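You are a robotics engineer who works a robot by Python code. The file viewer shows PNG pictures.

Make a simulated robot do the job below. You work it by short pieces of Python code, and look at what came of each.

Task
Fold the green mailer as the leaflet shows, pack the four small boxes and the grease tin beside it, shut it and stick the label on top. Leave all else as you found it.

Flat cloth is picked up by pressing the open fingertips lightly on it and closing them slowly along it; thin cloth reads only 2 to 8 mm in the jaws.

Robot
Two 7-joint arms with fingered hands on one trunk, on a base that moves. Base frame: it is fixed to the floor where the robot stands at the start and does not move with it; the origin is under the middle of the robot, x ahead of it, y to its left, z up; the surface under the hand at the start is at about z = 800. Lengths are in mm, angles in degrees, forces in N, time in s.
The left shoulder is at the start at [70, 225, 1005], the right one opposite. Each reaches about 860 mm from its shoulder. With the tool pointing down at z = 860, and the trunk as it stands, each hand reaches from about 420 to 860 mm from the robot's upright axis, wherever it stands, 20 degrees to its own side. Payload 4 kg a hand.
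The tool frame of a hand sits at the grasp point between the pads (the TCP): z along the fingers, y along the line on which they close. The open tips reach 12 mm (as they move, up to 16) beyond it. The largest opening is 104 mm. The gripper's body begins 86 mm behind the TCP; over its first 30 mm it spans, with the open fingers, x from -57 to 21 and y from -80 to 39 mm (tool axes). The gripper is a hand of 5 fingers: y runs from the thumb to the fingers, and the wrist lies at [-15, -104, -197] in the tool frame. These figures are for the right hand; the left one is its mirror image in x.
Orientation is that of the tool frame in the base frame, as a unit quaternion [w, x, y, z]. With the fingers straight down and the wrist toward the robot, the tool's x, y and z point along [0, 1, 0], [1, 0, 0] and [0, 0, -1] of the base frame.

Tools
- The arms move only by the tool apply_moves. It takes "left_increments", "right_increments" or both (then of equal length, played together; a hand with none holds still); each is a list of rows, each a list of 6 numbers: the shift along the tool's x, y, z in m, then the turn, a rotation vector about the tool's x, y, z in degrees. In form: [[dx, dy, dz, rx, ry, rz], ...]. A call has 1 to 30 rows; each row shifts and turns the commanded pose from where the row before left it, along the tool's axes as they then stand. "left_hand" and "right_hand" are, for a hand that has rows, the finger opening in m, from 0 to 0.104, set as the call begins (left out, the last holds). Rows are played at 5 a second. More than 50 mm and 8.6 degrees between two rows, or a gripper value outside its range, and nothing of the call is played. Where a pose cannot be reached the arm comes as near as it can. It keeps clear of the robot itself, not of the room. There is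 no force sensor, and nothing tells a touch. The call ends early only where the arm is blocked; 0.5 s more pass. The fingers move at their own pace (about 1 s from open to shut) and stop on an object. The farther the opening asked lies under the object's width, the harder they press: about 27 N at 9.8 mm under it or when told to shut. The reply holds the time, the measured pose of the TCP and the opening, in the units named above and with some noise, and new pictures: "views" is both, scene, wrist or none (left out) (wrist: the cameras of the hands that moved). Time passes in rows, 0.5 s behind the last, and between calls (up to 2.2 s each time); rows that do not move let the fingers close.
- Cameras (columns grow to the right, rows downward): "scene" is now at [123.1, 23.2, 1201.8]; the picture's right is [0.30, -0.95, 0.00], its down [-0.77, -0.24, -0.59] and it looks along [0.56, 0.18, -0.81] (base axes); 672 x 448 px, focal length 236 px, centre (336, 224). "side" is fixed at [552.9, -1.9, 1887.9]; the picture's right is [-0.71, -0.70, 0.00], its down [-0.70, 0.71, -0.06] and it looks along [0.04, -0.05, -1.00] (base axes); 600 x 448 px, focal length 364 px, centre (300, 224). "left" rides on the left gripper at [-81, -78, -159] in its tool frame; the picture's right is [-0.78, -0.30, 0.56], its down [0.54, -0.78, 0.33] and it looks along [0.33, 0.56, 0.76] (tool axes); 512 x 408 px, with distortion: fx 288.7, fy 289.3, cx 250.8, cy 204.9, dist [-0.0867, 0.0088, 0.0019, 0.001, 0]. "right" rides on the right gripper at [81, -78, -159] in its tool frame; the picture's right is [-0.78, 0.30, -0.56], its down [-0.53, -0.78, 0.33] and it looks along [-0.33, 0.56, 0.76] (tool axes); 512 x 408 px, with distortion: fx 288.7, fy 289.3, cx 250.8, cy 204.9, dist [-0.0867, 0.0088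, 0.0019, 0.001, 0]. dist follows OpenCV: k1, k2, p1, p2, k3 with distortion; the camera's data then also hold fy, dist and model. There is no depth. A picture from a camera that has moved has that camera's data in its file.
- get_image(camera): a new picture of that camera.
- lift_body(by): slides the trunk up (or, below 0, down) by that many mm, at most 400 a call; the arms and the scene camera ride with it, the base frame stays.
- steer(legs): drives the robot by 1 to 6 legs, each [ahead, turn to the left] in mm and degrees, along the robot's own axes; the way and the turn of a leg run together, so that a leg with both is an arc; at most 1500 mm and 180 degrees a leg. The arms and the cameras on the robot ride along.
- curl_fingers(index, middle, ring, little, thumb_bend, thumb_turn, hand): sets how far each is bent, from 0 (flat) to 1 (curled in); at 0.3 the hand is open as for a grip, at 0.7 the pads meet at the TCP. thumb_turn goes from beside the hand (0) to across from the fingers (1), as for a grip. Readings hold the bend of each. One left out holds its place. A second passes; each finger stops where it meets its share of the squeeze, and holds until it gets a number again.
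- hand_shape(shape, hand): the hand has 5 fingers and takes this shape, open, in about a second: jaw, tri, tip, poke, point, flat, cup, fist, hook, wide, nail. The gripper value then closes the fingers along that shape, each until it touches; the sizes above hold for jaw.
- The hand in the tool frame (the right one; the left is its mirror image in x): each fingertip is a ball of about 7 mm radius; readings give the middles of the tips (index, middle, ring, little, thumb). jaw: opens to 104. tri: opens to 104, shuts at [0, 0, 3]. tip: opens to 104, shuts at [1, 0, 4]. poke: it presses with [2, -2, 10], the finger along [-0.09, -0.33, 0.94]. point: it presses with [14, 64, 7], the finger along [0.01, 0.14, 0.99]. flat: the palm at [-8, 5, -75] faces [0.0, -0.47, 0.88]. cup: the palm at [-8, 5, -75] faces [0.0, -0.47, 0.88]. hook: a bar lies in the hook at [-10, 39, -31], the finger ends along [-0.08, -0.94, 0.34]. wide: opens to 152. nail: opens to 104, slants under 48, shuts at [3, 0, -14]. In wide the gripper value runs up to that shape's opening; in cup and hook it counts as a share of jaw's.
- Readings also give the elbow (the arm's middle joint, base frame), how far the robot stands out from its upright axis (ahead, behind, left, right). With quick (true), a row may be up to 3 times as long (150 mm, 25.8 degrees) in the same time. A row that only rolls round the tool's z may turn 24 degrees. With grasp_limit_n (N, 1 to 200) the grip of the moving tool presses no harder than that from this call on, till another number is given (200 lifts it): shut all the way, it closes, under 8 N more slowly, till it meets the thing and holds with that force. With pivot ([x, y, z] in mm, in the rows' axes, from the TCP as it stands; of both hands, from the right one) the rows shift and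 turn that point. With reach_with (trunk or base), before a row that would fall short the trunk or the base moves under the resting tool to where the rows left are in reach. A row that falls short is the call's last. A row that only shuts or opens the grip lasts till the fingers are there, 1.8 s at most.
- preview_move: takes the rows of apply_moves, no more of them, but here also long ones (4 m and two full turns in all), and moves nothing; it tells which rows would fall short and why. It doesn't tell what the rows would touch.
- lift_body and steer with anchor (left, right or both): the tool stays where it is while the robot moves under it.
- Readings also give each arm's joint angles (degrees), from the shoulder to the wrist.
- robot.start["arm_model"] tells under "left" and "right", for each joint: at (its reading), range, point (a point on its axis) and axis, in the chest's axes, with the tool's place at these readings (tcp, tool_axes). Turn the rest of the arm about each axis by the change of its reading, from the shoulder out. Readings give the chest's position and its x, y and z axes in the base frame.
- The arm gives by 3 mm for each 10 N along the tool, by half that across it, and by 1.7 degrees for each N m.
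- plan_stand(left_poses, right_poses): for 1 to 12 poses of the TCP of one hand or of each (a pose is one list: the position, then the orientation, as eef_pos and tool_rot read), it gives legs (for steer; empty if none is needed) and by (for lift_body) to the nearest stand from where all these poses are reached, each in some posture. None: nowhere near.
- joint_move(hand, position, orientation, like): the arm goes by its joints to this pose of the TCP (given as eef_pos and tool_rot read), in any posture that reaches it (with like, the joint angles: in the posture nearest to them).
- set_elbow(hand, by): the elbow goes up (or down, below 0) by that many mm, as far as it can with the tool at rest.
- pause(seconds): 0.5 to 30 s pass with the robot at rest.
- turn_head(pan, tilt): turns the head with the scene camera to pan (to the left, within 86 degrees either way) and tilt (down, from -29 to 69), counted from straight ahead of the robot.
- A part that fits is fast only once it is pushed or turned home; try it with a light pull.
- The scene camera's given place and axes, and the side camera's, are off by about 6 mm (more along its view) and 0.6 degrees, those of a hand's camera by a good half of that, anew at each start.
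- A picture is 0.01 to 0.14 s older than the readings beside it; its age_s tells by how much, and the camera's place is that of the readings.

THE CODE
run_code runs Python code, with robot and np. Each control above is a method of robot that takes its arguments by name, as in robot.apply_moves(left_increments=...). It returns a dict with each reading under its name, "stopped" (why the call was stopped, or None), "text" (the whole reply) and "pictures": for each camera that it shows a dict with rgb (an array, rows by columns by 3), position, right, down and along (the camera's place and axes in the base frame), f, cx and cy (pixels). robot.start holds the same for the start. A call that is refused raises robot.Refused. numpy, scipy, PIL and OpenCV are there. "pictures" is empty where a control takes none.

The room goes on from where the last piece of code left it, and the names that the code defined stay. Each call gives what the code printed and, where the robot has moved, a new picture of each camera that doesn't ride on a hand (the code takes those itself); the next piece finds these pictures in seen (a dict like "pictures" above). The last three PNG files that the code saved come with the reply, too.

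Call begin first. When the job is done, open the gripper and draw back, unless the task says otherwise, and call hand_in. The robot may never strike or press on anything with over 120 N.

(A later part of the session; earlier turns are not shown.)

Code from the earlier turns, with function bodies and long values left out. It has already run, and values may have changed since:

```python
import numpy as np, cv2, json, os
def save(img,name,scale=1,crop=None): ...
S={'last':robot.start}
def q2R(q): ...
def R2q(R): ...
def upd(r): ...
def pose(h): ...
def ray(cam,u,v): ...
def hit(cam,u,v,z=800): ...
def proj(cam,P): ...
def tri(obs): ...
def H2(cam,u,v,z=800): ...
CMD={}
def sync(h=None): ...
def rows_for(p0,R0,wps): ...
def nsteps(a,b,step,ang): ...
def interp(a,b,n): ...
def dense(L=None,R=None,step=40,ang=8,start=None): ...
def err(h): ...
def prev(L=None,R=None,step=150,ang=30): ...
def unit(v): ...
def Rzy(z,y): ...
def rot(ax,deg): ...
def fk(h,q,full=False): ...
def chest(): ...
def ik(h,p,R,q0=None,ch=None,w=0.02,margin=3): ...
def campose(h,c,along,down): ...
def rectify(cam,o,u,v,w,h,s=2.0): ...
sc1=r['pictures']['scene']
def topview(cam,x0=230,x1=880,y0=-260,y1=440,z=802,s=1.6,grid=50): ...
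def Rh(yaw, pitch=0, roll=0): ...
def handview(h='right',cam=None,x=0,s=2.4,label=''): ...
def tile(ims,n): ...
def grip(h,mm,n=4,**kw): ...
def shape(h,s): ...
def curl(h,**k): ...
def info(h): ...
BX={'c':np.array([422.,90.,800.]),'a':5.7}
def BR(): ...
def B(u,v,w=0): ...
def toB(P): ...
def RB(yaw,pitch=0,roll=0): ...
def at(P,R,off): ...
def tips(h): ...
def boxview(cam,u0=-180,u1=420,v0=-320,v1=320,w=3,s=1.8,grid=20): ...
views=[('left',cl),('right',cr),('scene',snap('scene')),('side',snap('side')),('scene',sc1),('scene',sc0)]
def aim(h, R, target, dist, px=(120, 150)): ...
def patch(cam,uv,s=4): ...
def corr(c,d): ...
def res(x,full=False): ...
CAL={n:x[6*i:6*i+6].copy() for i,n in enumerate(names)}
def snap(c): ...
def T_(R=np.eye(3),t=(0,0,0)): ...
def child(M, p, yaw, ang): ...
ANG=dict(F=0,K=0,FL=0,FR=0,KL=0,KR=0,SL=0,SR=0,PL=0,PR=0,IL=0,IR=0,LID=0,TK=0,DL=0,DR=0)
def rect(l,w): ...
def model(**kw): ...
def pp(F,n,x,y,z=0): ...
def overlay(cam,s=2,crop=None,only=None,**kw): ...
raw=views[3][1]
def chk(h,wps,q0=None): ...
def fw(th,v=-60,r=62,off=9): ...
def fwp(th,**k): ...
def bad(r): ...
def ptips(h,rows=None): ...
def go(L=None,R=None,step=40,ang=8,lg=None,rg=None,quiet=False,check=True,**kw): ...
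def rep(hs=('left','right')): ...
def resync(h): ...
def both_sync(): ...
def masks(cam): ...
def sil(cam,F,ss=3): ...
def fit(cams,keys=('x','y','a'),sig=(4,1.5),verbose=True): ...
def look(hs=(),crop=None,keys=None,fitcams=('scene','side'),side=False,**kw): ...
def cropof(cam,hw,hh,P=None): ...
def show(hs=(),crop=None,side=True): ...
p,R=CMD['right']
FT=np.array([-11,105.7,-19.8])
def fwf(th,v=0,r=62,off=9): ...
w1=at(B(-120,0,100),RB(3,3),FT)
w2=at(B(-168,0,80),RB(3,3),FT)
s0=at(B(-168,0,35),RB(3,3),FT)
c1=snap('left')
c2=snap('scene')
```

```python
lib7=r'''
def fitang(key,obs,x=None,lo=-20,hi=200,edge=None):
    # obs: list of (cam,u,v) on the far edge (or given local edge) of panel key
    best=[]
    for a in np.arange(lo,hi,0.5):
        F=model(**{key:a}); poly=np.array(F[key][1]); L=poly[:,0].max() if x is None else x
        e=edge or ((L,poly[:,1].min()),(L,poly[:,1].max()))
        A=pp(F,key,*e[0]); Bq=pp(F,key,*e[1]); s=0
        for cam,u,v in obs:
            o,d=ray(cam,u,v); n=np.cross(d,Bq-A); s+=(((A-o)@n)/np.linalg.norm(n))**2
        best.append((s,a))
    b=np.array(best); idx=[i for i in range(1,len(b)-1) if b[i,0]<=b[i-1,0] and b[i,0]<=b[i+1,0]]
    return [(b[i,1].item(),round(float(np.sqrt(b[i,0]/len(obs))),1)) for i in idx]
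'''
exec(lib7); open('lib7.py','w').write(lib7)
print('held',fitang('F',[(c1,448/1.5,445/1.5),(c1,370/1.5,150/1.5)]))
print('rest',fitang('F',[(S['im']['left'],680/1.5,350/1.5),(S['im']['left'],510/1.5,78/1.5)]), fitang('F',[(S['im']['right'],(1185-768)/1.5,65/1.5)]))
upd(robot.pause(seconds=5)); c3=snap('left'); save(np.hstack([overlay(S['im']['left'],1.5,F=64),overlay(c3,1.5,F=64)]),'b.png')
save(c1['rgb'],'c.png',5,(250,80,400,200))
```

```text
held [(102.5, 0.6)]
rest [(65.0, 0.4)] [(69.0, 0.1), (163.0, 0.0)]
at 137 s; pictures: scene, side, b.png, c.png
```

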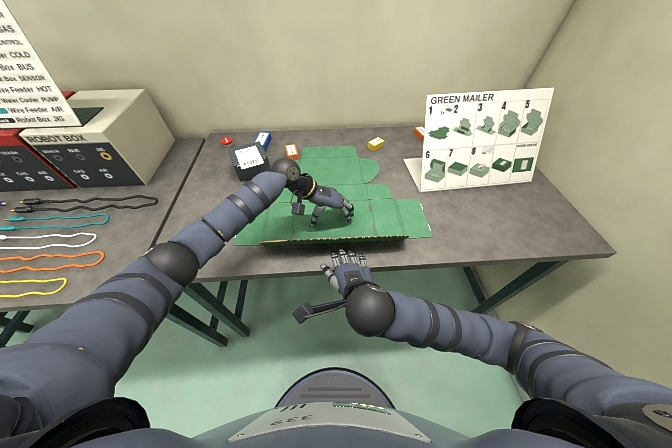

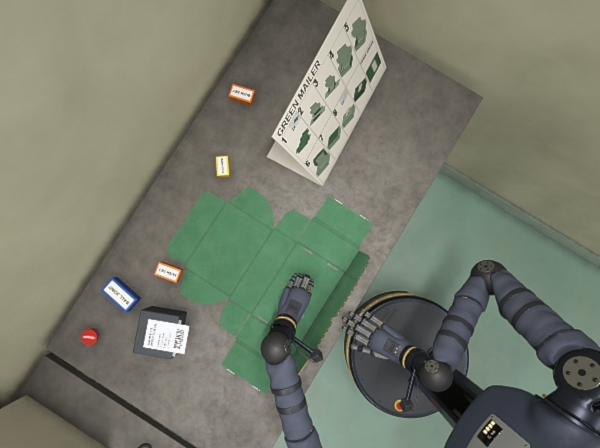

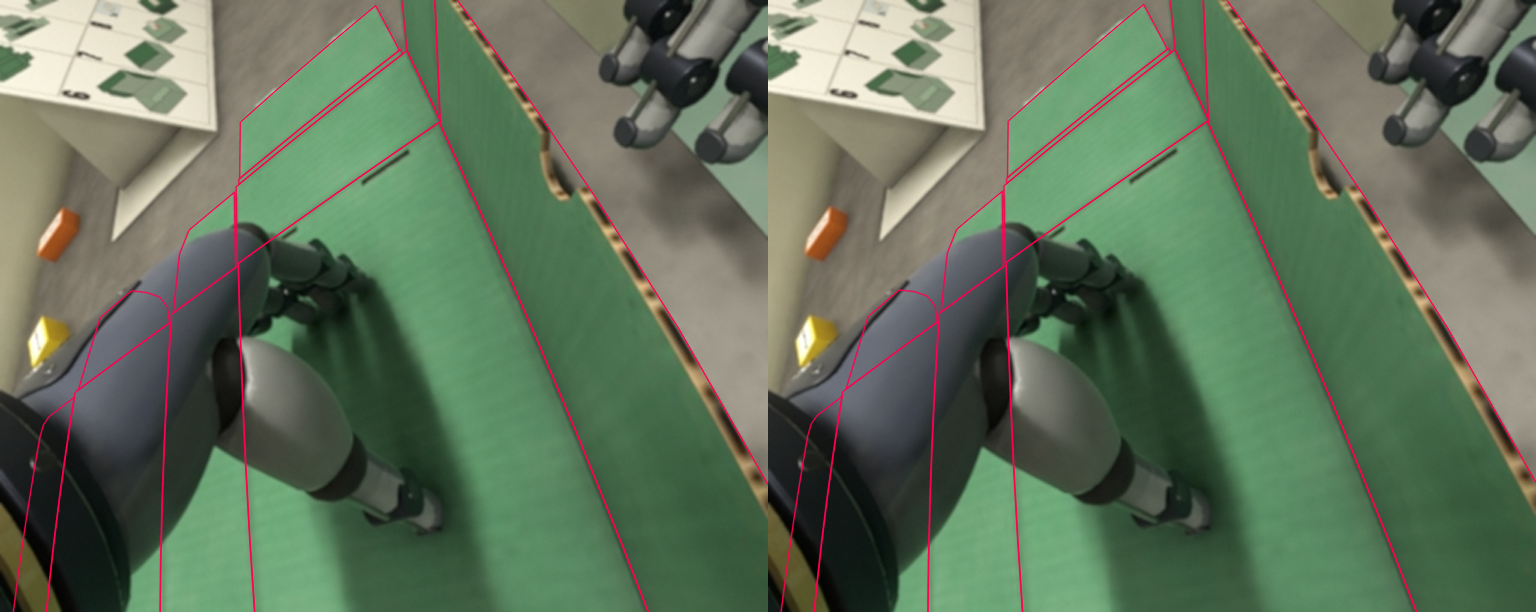

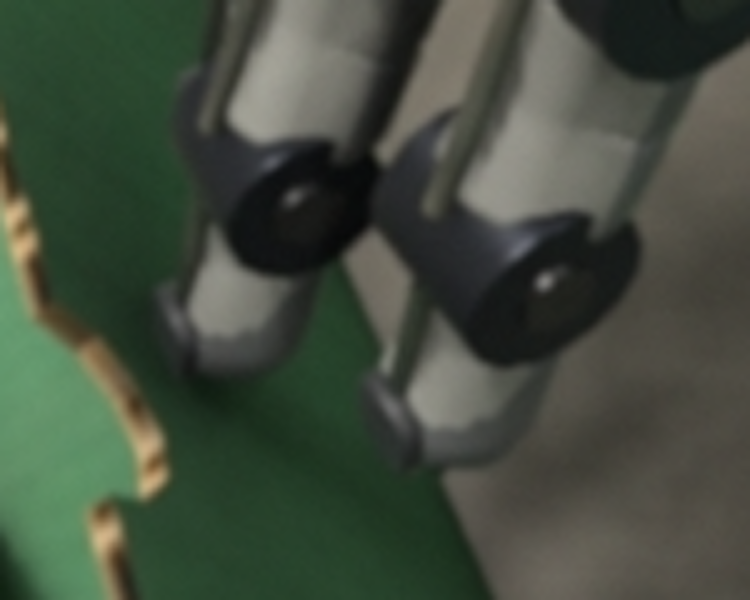

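```python
ANG['F']=65.5
go(L=(CMD['left'][0]+np.array([0,0,45]),None))
go(L=(B(30,70,70),RB(-90)))
shape('left','flat'); upd(robot.pause(seconds=0.6)); info('left')
FTL=np.array(S['last']['left_fingertips'][1])
go(L=at(B(30,-5,30),RB(-90,0),FTL))
for w in (10,6,2,-2,-5):
    go(L=at(B(30,-5,w),RB(-90,0),FTL),step=6,quiet=True); print(w,(err('left')[0]@BR()).round(1),err('left')[1],toB(tips('left'))[:,2],S['last']['left_bend'])
look(hs=('left','right'),keys=('x','y','a'),side=True)
```

```text
left B [-10.7   6.1  55.5] err [0.4 0.8 0.5] 0.3 gap 94.7 q [ 56  18 -54  73  75 -70 -40]
left B [31.  70.4 71.5] err [1.  0.4 1.5] 0.5 gap 94.7 q [ 60  19 -51  60  83 -78 -60]
flat 0.3 [0.02, 0.0, 0.0, 0.04, 0.7, 0.0] [[-12.4, 93.2, -19.6], [10.7, 106.5, -19.2], [32.9, 98.1, -24.4], [54.5, 73.1, -31.6], [-38.8, 57.1, -46.1]]
left B [ 18.7 100.8  12.2] err [-0.6 -0.7  1.4] 0.2 gap 0.3 q [ 54  22 -50  59  83 -75 -66]
10 [ 1.  -1.5  0.7] 0.2 [11.29 10.87 16.   25.21 38.49] [0.02, 0.0, 0.0, 0.03, 0.7, 0.0]
6 [1. 0. 2.] 0.6 [ 9.33  9.7  14.23 23.28 36.14] [0.02, 0.0, 0.0, 0.03, 0.7, 0.0]
2 [-1.  -0.1  2.3] 1.0 [ 7.93  9.19 11.17 20.1  32.73] [0.0, 0.0, 0.0, 0.03, 0.7, 0.0]
-2 [-0.7 -0.4  5.3] 1.4 [ 9.61  8.91 10.91 19.74 31.96] [0.0, 0.0, 0.0, 0.03, 0.7, 0.0]
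-5 [-0.6 -0.2  5.6] 2.0 [10.31  7.52  9.41 17.95 29.9 ] [0.0, 0.0, 0.0, 0.02, 0.7, 0.0]
fit {'x': 461.5, 'y': 97.6, 'a': 12.0}
at 145 s; pictures: scene, side, a.png, b.png
```

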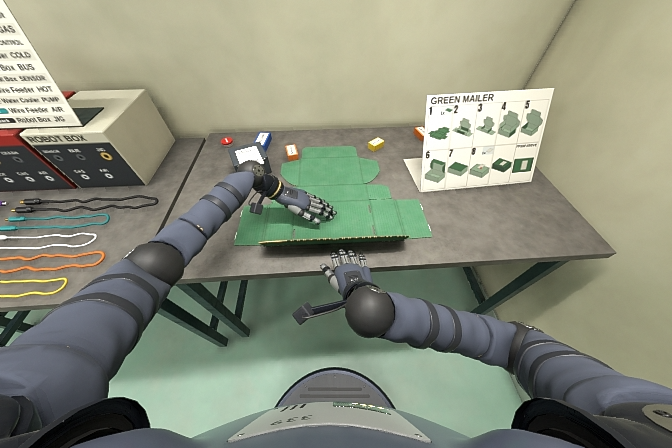

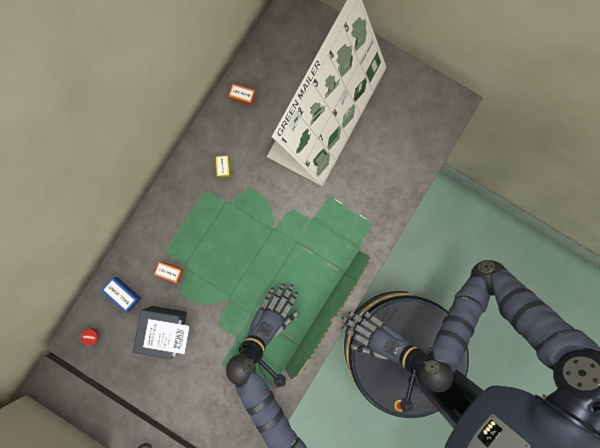

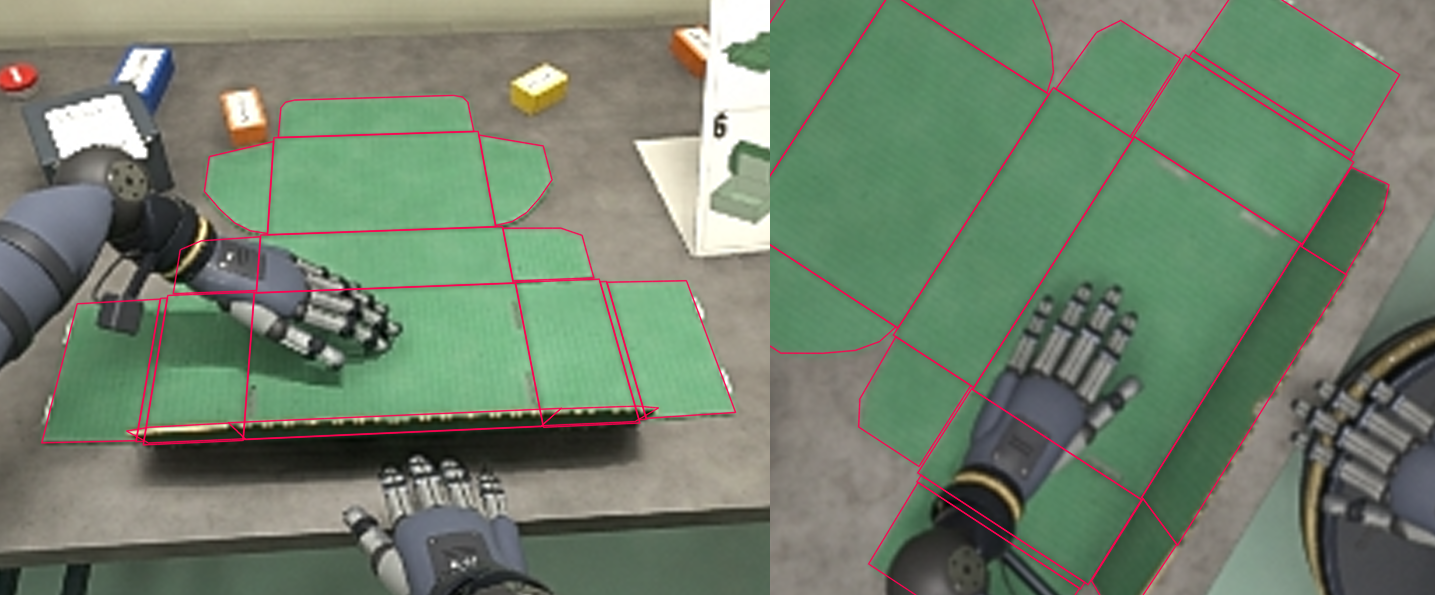

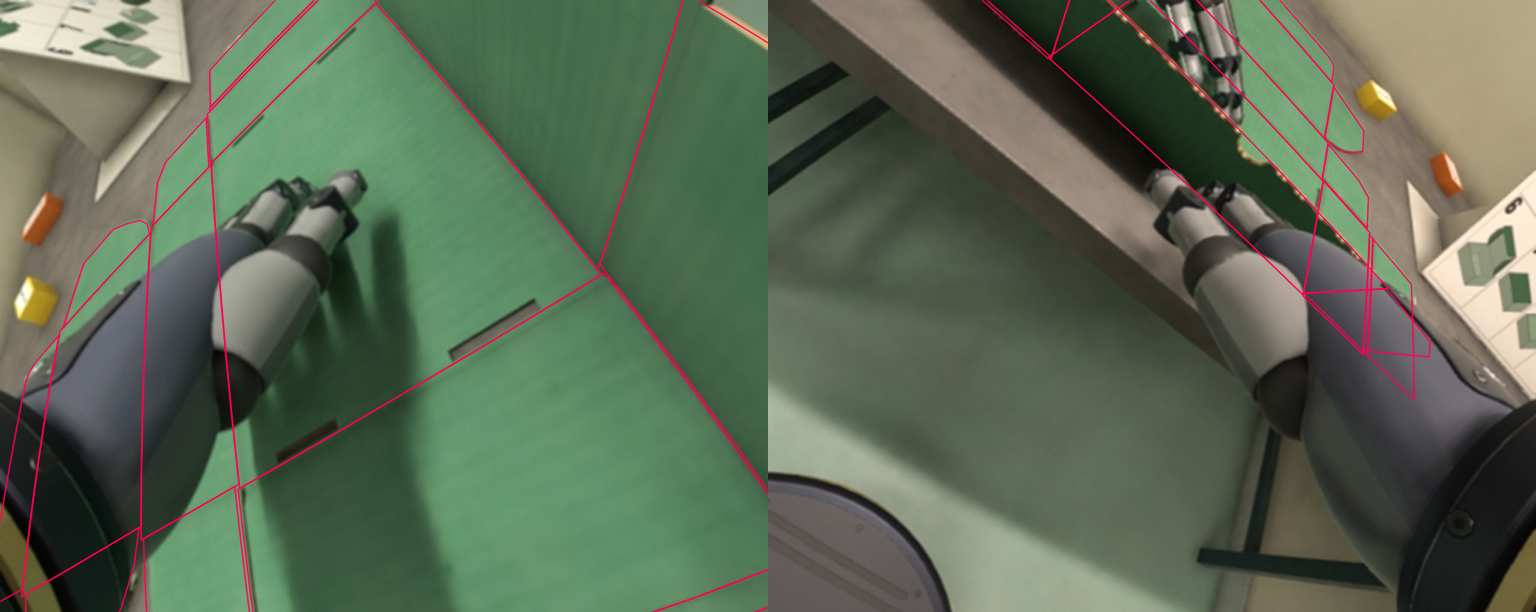

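```python
go(L=at(B(28,-5,-8),RB(-90,0),FTL),step=6)
def fwf(th,v=0,r=62,off=9): return at(fw(th,v,r,off),RB(3,np.interp(th,[40,100,135],[3,-5,-10])),FT)
go(R=[fwf(t,v=-14,r=62) for t in (65,75,85,95,105,115,125,135)],step=10); print(toB(tips('right')))
rep(['left'])
c1=snap('left'); c2=snap('scene')
go(R=[fwf(t,v=-14,r=64,off=12) for t in (120,105,90,75)],step=12)
look(hs=('left','right'),keys=('x','y','a'),F=88,side=True)
save(np.hstack([overlay(c1,1.5,F=132)[:595],overlay(c2,3.5,cropof(c2,110,85),F=132)]),'c.png')
```

```text
left B [ 15.7 101.1 -20.6] err [-1.6 -0.4  6.6] 2.7 gap 96.0 q [ 52  20 -49  55  84 -72 -71]
right B [-157.2   -8.7   52. ] err [-2.2 -0.1  1.9] 0.6 gap 96.1 q [  37   16  -56  115   19 -104   56]
[[-59.14   9.48  61.18]
 [-46.28 -13.87  54.54]
 [-55.06 -35.65  58.66]
 [-74.38 -59.5   74.81]
 [-96.23  35.11  88.65]]
left B [ 17.7  99.4 -18. ] err [ 0.4 -2.1  9.2] 3.1 gap 96.0 q [ 52  20 -49  55  84 -72 -71]
right B [-219.7   -9.3   43.8] err [-0.4 -0.7  0.8] 0.2 gap 96.1 q [  30   20  -66  128    5 -105   64]
fit {'x': 461.7, 'y': 97.5, 'a': 12.1}
at 152 s; pictures: scene, side, a.png, b.png, c.png
```

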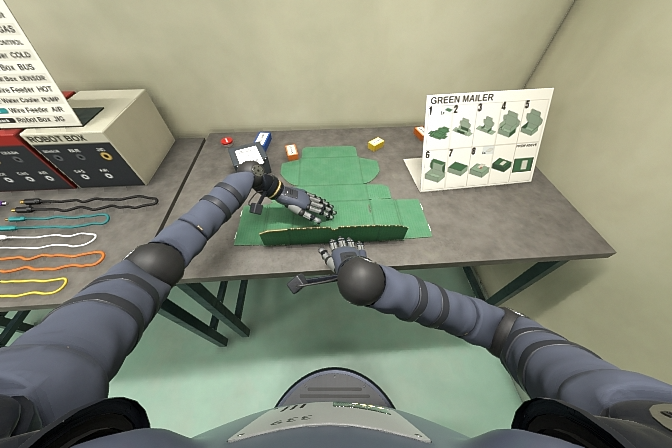

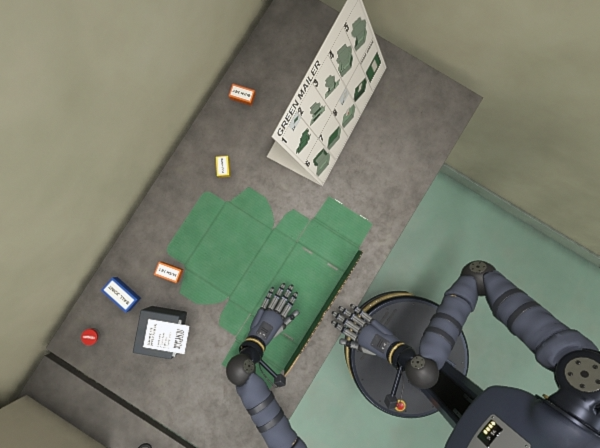

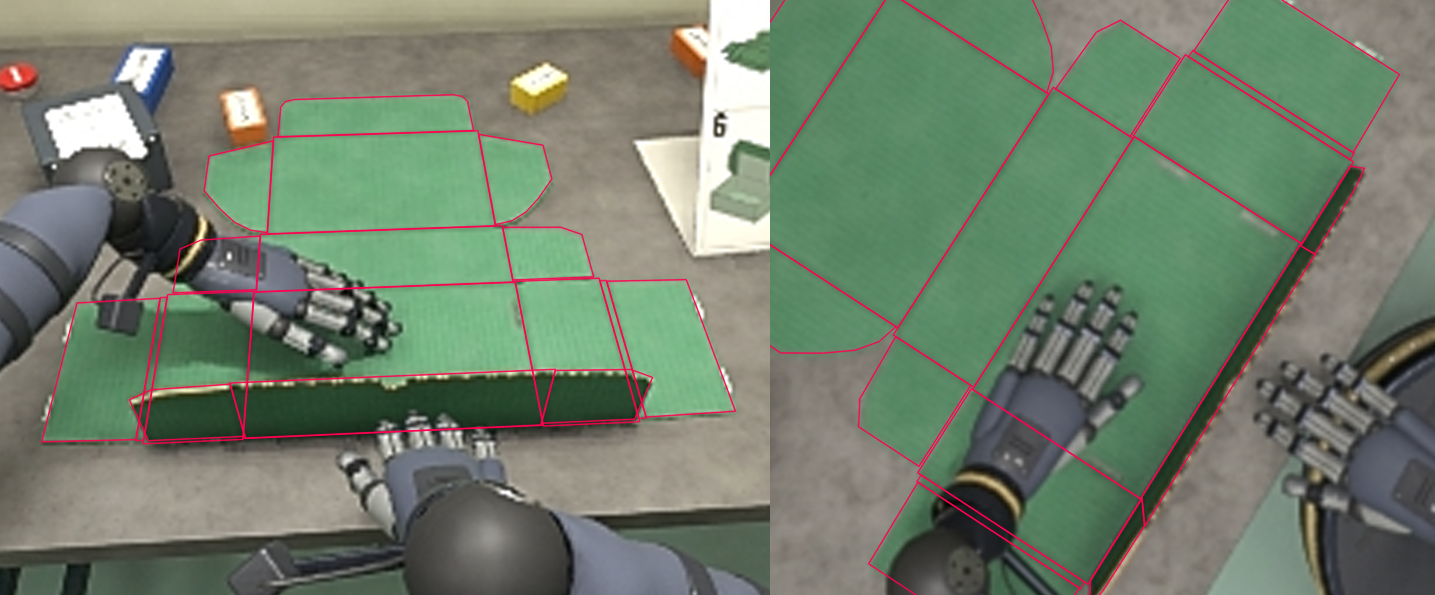

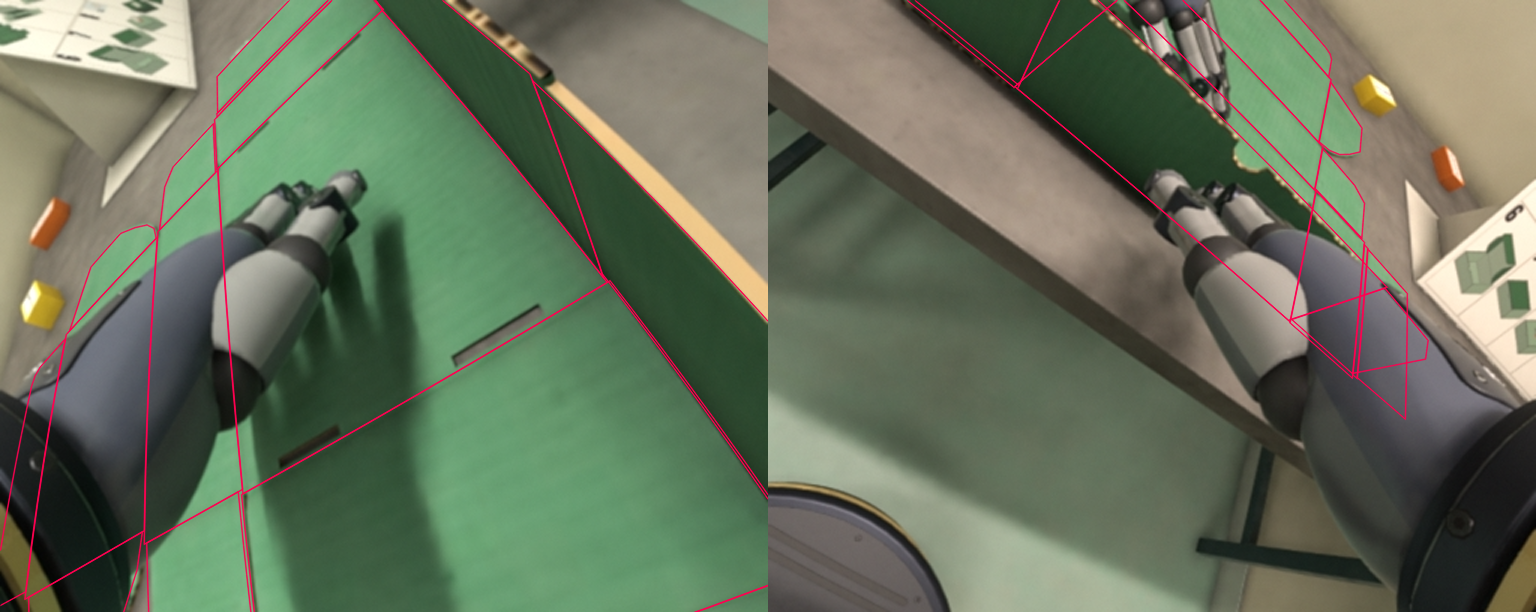

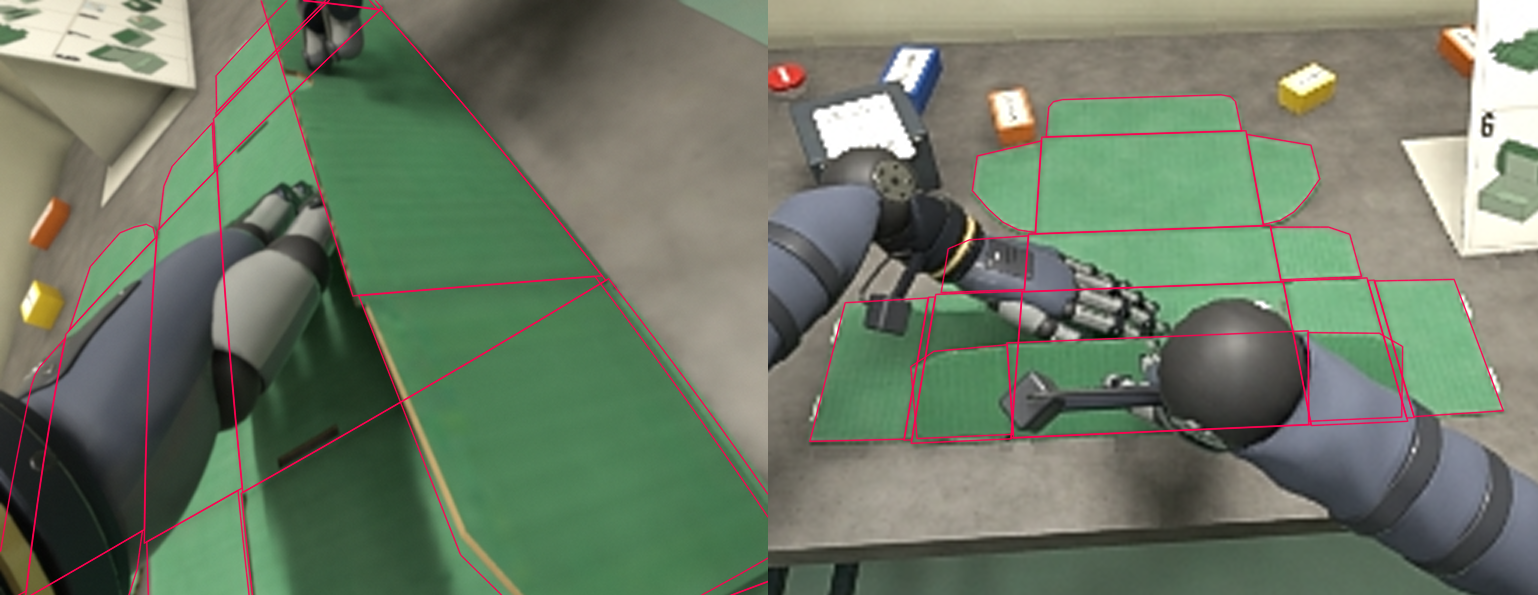

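```python
lib8=r'''
KN=np.array([[8,31,-79],[-10,33,-81],[-28,31,-79],[-45,24,-80.]])
def finger_chain(k,t,L=(48,25,13)):
    d=np.array(t,float)-k; D=np.hypot(d[1],d[2]); b=np.radians(np.arange(0,125,1.0))
    ex=L[0]+L[1]*np.cos(b)+L[2]*np.cos(1.8*b); ey=L[1]*np.sin(b)+L[2]*np.sin(1.8*b)
    i=np.argmin(np.abs(np.hypot(ex,ey)-D)); a=np.arctan2(d[1],d[2])+np.arctan2(ey[i],ex[i])
    p1=k+np.array([d[0]*.55,L[0]*np.sin(a),L[0]*np.cos(a)]); p2=p1+np.array([d[0]*.3,L[1]*np.sin(a-b[i]),L[1]*np.cos(a-b[i])])
    return [k,p1,p2,np.array(t,float)]
def hand_spheres(h,ft):
    ft=np.array(ft,float).copy()
    if h=='left': ft[:,0]*=-1
    out=[]
    def cap(a,b,r,name,r2=None):
        a=np.array(a,float); b=np.array(b,float); n=int(np.linalg.norm(b-a)/max(4,r*.5))+2
        for s in np.linspace(0,1,n): out.append((*(a+(b-a)*s),r if r2 is None else r+(r2-r)*s,name))
    for i,n in enumerate(('index','middle','ring','little')):
        c=finger_chain(KN[i],ft[i],(48,25,13) if i<3 else (44,20,12))
        cap(c[0],c[1],8.5,n+'P'); cap(c[1],c[2],8,n+'M'); cap(c[2],c[3],7.5,n+'T')
        cap(KN[i],(-15+0.6*(KN[i][0]+15),-45,-120),11,'palm',17)
    b=np.array([3,-30,-98.]); d=ft[4]-b; D=np.linalg.norm(d); bul=np.sqrt(max(0,108**2-D**2))*0.38
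    n=np.array([0.3,-1,0.2]); n=unit(n-d*(n@d)/D**2)
    m=b+d*0.42+n*bul; ip=b+d*0.8+n*bul*0.65
    cap(b,m,16,'thumbP',13); cap(m,ip,10,'thumbM'); cap(ip,ft[4],9,'thumbT',8)
    cap((-15,-52,-128),(-15,-75,-158),34,'cuff'); cap((-15,-104,-197),(-15,-104,-196),47,'wrist')
    cap((81,-78,-159),(86,-87,-171),24,'cam'); cap((10,-68,-150),(81,-85,-168),10,'boom')
    P=np.array([o[:4] for o in out])
    if h=='left': P[:,0]*=-1
    return P,np.array([o[4] for o in out])
def polydist(P,M,poly):
    Q=(P-M[:3,3])@M[:3,:3]; poly=np.array(poly,float); A=poly; Bq=np.roll(poly,-1,0); E=Bq-A
    w=Q[:,None,:2]-A[None]; t=np.clip((w*E).sum(-1)/(E*E).sum(-1),0,1); d2=np.linalg.norm(w-t[...,None]*E,axis=-1).min(1)
    cr=E[None,:,0]*w[...,1]-E[None,:,1]*w[...,0]; ins=(cr>=0).all(1)|(cr<=0).all(1)
    return np.hypot(np.where(ins,0,d2),Q[:,2])
OBST={}
def world_spheres(h,t,ft=None,q=None):
    P,names=hand_spheres(h,S['last'][h+'_fingertips'] if ft is None else ft)
    W=t[0]+P[:,:3]@t[1].T; r=P[:,3]
    if q is not None:
        cp,cR=chest() if S.get('ch') is None else S['ch']; pts=fk(h,q,True)[2]@cR.T+cp
        seg=np.linspace(pts[5],pts[3],9); W=np.vstack([W,seg]); r=np.r_[r,np.full(9,45)]; names=np.r_[names,['forearm']*9]
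    return W,r,names
def clear(h,t,ft=None,q=None,thr=12,skip=(),other=None,**ang):
    W,r,names=world_spheres(h,t,ft,q); F=dict(model(**ang)); F.update(OBST); res=[]
    for n,(M,poly) in F.items():
        if n in skip: continue
        d=polydist(W,M,poly)-r-1
        if d.min()<thr:
            seen_={}
            for i in np.argsort(d)[:40]:
                if d[i]<thr and names[i] not in seen_: seen_[names[i]]=round(float(d[i]))
            res.append('%s:%s'%(n,','.join('%s%+d'%kv for kv in list(seen_.items())[:3])))
    if other is not None:
        W2,r2,n2=other; d=np.linalg.norm(W[:,None]-W2[None],axis=-1)-r[:,None]-r2[None]; i,j=np.unravel_index(d.argmin(),d.shape)
        if d.min()<25: res.append('OTHER:%s-%s%+d'%(names[i],n2[j],d.min()))
    return ' '.join(res)
def plane(o,ex,ey,poly):
    ex=unit(ex); ey=unit(np.array(ey)-ex*(np.array(ey)@ex)); return (T_(np.stack([ex,ey,np.cross(ex,ey)],1),o),poly)
def stand(x,y,hd,z): return (np.array([x,y,z],float),rot([0,0,1],hd))
def plan(h,steps,ft=None,q0=None,**kw):
    q=q0
    for t,ang in steps:
        q,e1,e2=ik(h,*t,q,S.get('ch'))
        print(toB(t[0]).round().astype(int),q.round().astype(int),'' if e1<1 else 'IK%.0f'%e1,clear(h,t,ft,q,**kw,**ang))
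    return q
'''
exec(lib8); open('lib8.py','w').write(lib8)
ANG['F']=88
SH={'flat':np.array([[12.5,96.0,-23.5],[-10.9,105.7,-19.8],[-32.8,97.8,-23.5],[-55,74,-34],[40.4,56.4,-46.5]]),
    'jaw104':np.array(robot.start['right_fingertips'])}
def ftp(h,n): a=SH[n].copy(); a[:,0]*=(-1 if h=='left' else 1); return a
sdc=corr(raw,CAL['side'])
E1=H2(sdc,965,193); E2=H2(sdc,565,870); print('table edge',E1,E2,toB(E1),toB(E2),H2(sdc,95,703),H2(sdc,545,2))
rc=corr(robot.start['pictures']['right'],CAL['right'])
LTL=tri([(sdc,545/2,273/2),(rc,797/2,194/2)]); print(LTL,H2(sdc,645,365),H2(sdc,773,133),H2(sdc,535,313))
c12=corr(views[12][1],CAL['right'])
save(sdc['rgb'],'a.png',7,(70,245,220,375)); save(c12['rgb'],'b.png',8,(215,10,340,150)); save(corr(sc1,CAL['scene'])['rgb'],'c.png',8,(170,75,300,155))
```

```text
table edge [ 476.74 -730.11  800.  ] [204.02 419.24 800.  ] [-158.2  -812.53    0.  ] [-184.75  368.44    0.  ] [864.14 736.55 800.  ] [1153.75 -491.11  800.  ]
(array([ 776.87, -141.42, 1064.78]), [0.4, 0.4]) [ 640.21 -191.49  800.  ] [ 753.34 -590.23  800.  ] [ 815.47 -130.62  800.  ]
at 152 s; pictures: a.png, b.png, c.png
```

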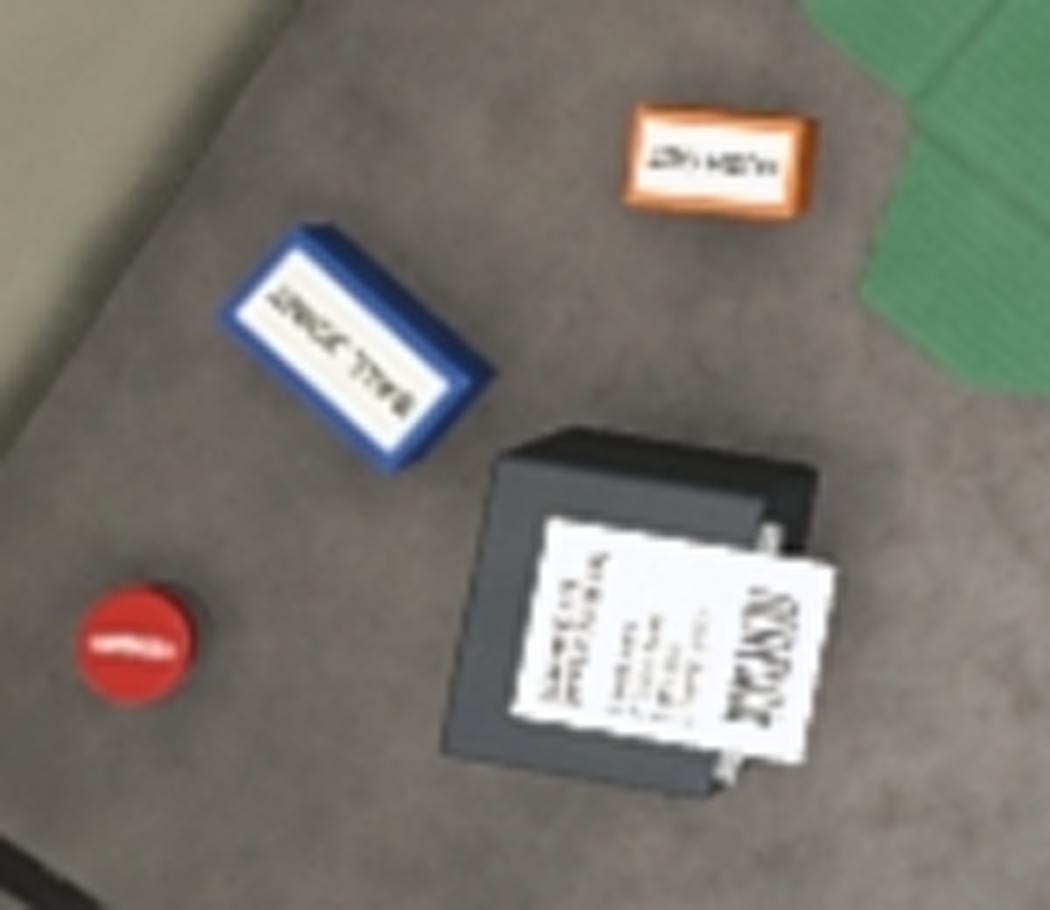

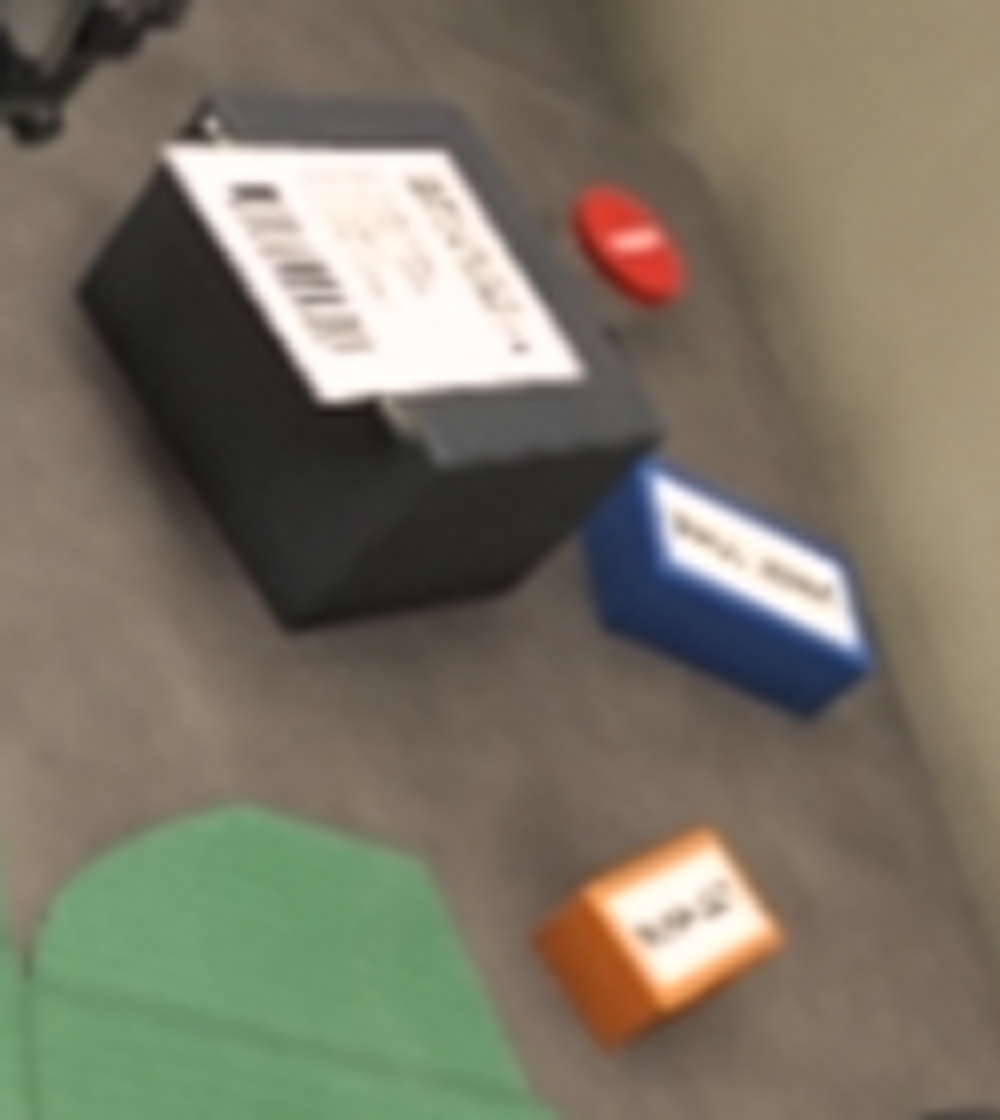

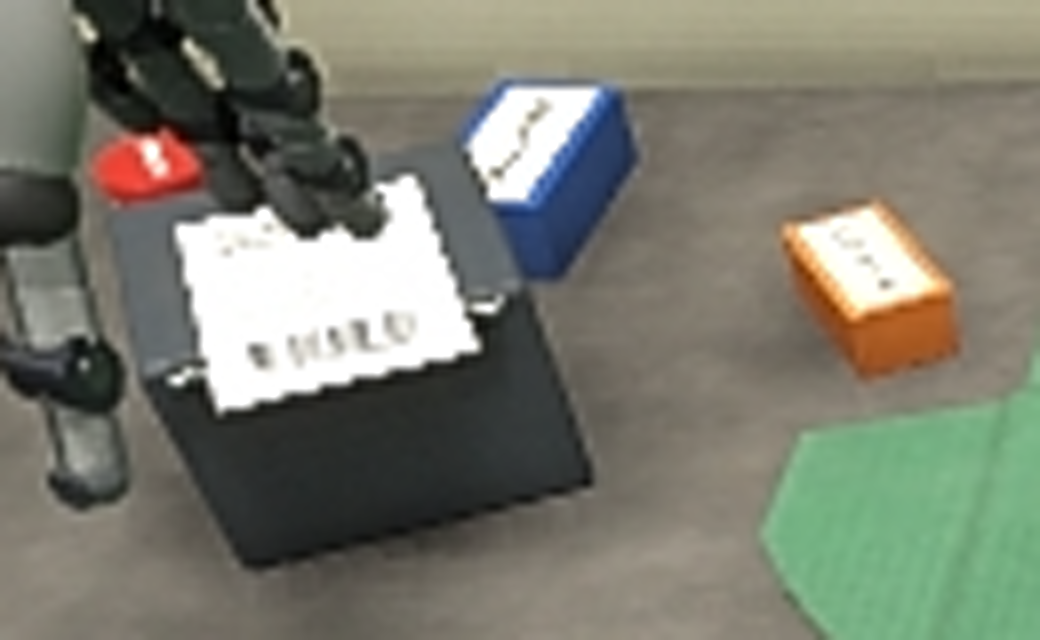

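```python
s1c=corr(sc1,CAL['scene'])
def cp(cam,x,y,s,x0,y0): return (cam,(x+.5)/s-.5+x0,(y+.5)/s-.5+y0)
a_=lambda x,y:cp(sdc,x,y,7,70,245); b_=lambda x,y:cp(c12,x,y,8,215,10); c_=lambda x,y:cp(s1c,x,y,8,170,75)
PT={}
for n,o in dict(labNR=[a_(838,567),b_(320,402),c_(484,350)],labNL=[a_(803,763),b_(162,148),c_(218,414)],labFR=[a_(548,516),b_(586,377),c_(416,174)],labFL=[a_(511,713),b_(447,151),c_(173,223)],
  topFR=[a_(497,463),b_(662,437),c_(457,142)],topFL=[a_(443,750),b_(453,102)],topNR=[a_(765,497),b_(438,465),c_(523,288)],topNL=[a_(712,796),b_(208,97),c_(140,377)],botNR=[a_(819,468),b_(290,632),c_(594,484)],botNL=[b_(78,292),c_(248,570)]).items():
    PT[n],e=tri(o); print(n,PT[n],e)
OBST['table']=plane((204,419,799),(272.7,-1149.3,0),(1,0.2,0),[(-320,0),(1180,0),(1180,715),(-320,715)])
OBST['leaflet']=plane((638,-188,800),(113,-399,0),(139,47,265),[(0,0),(415,0),(415,303),(0,303)])
OBST['leafbase']=plane((638,-188,802),(113,-399,0),(177,57,0),[(0,0),(415,0),(415,186),(0,186)])
ex=PT['topNL']-PT['topNR']; ex[2]=0
OBST['prTop']=plane(PT['topNR'],ex,PT['topFR']-PT['topNR'],[(0,-25),(120,-25),(120,108),(0,108)])
OBST['prFront']=plane(PT['botNR'],ex,(0,0,1),[(0,0),(120,0),(120,90),(0,90)])
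OBST['prSide']=plane(PT['botNR'],PT['topFR']-PT['topNR'],(0,0,1),[(0,0),(108,0),(108,90),(0,90)])
go(R=at(B(-150,-40,70),RB(3,0),FT))
go(L=at(B(28,-5,-3),RB(-90,0),FTL),step=6)
p,R=CMD['left']; go(L=(p+BR()@np.array([-70,-12,0]),R),step=10) if False else None
print(toB(tips('right')))
```

```text
labNR [616.65 363.27 873.91] [1.0, 1.0, 2.0]
labNL [571.93 426.71 873.68] [0.3, 1.4, 1.6]
labFR [711.68 430.27 874.65] [0.5, 1.2, 1.3]
labFL [666.92 493.33 875.53] [0.4, 1.2, 1.0]
topFR [742.82 431.16 870.48] [1.3, 0.7, 1.0]
topFL [674.96 523.5  873.72] [1.5, 1.5]
topNR [656.21 367.15 871.07] [0.9, 1.1, 0.3]
topNL [588.15 461.82 871.71] [0.4, 1.2, 1.1]
botNR [656.35 367.54 800.77] [0.2, 1.4, 1.5]
botNL [588.38 461.39 801.9 ] [1.1, 1.1]
right B [-256.   -35.6   49.4] err [ 0.2 -1.1 -0.8] 0.1 gap 96.1 q [  27   26  -68  138    2 -107   66]
left B [ 17.1  97.8 -15.4] err [-0.2 -3.7  6.8] 2.4 gap 96.0 q [ 52  20 -49  56  84 -72 -71]
[[-160.47  -18.17   74.43]
 [-148.91  -41.59   69.55]
 [-156.26  -63.31   72.48]
 [-178.1   -87.09   85.15]
 [-201.46    7.61   95.46]]
at 154 s; pictures: scene, side
```

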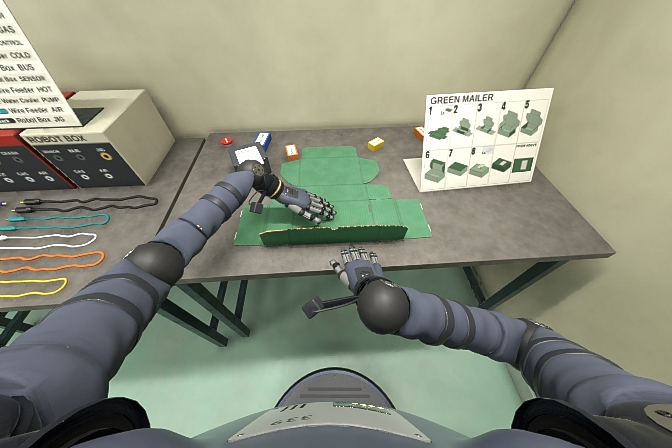

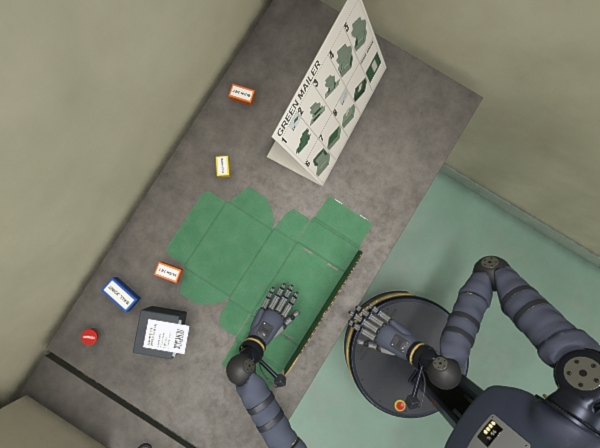

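```python
go(R=[at(B(-110,-40,130),RB(10,0),FT),at(B(-30,-110,150),RB(70,0),FT)])
p,R=CMD['left']; go(L=(p+BR()@np.array([-75,-10,0]),R),step=10)
BX['c']=B(-72,-10,0)
look(hs=('left','right'),keys=('x','y','a'),side=True); print(toB(tips('left')))
```

```text
right B [ -75.5 -205.3  130.3] err [1.  0.3 0.1] 0.5 gap 96.1 q [ 49  46 -41  95  87 -79 -39]
left B [-54.6  90.6 -16.4] err [ 3.1 -0.9  5.8] 2.3 gap 96.0 q [ 44  29 -51  80  81 -68 -56]
fit {'x': 395.5, 'y': 73.2, 'a': 12.1}
[[  3.68   5.58  11.83]
 [ 25.87  -4.59   5.94]
 [ 49.01   3.81  11.97]
 [ 70.12  29.57  20.03]
 [-24.69  44.94  32.09]]
at 159 s; pictures: scene, side, a.png, b.png
```

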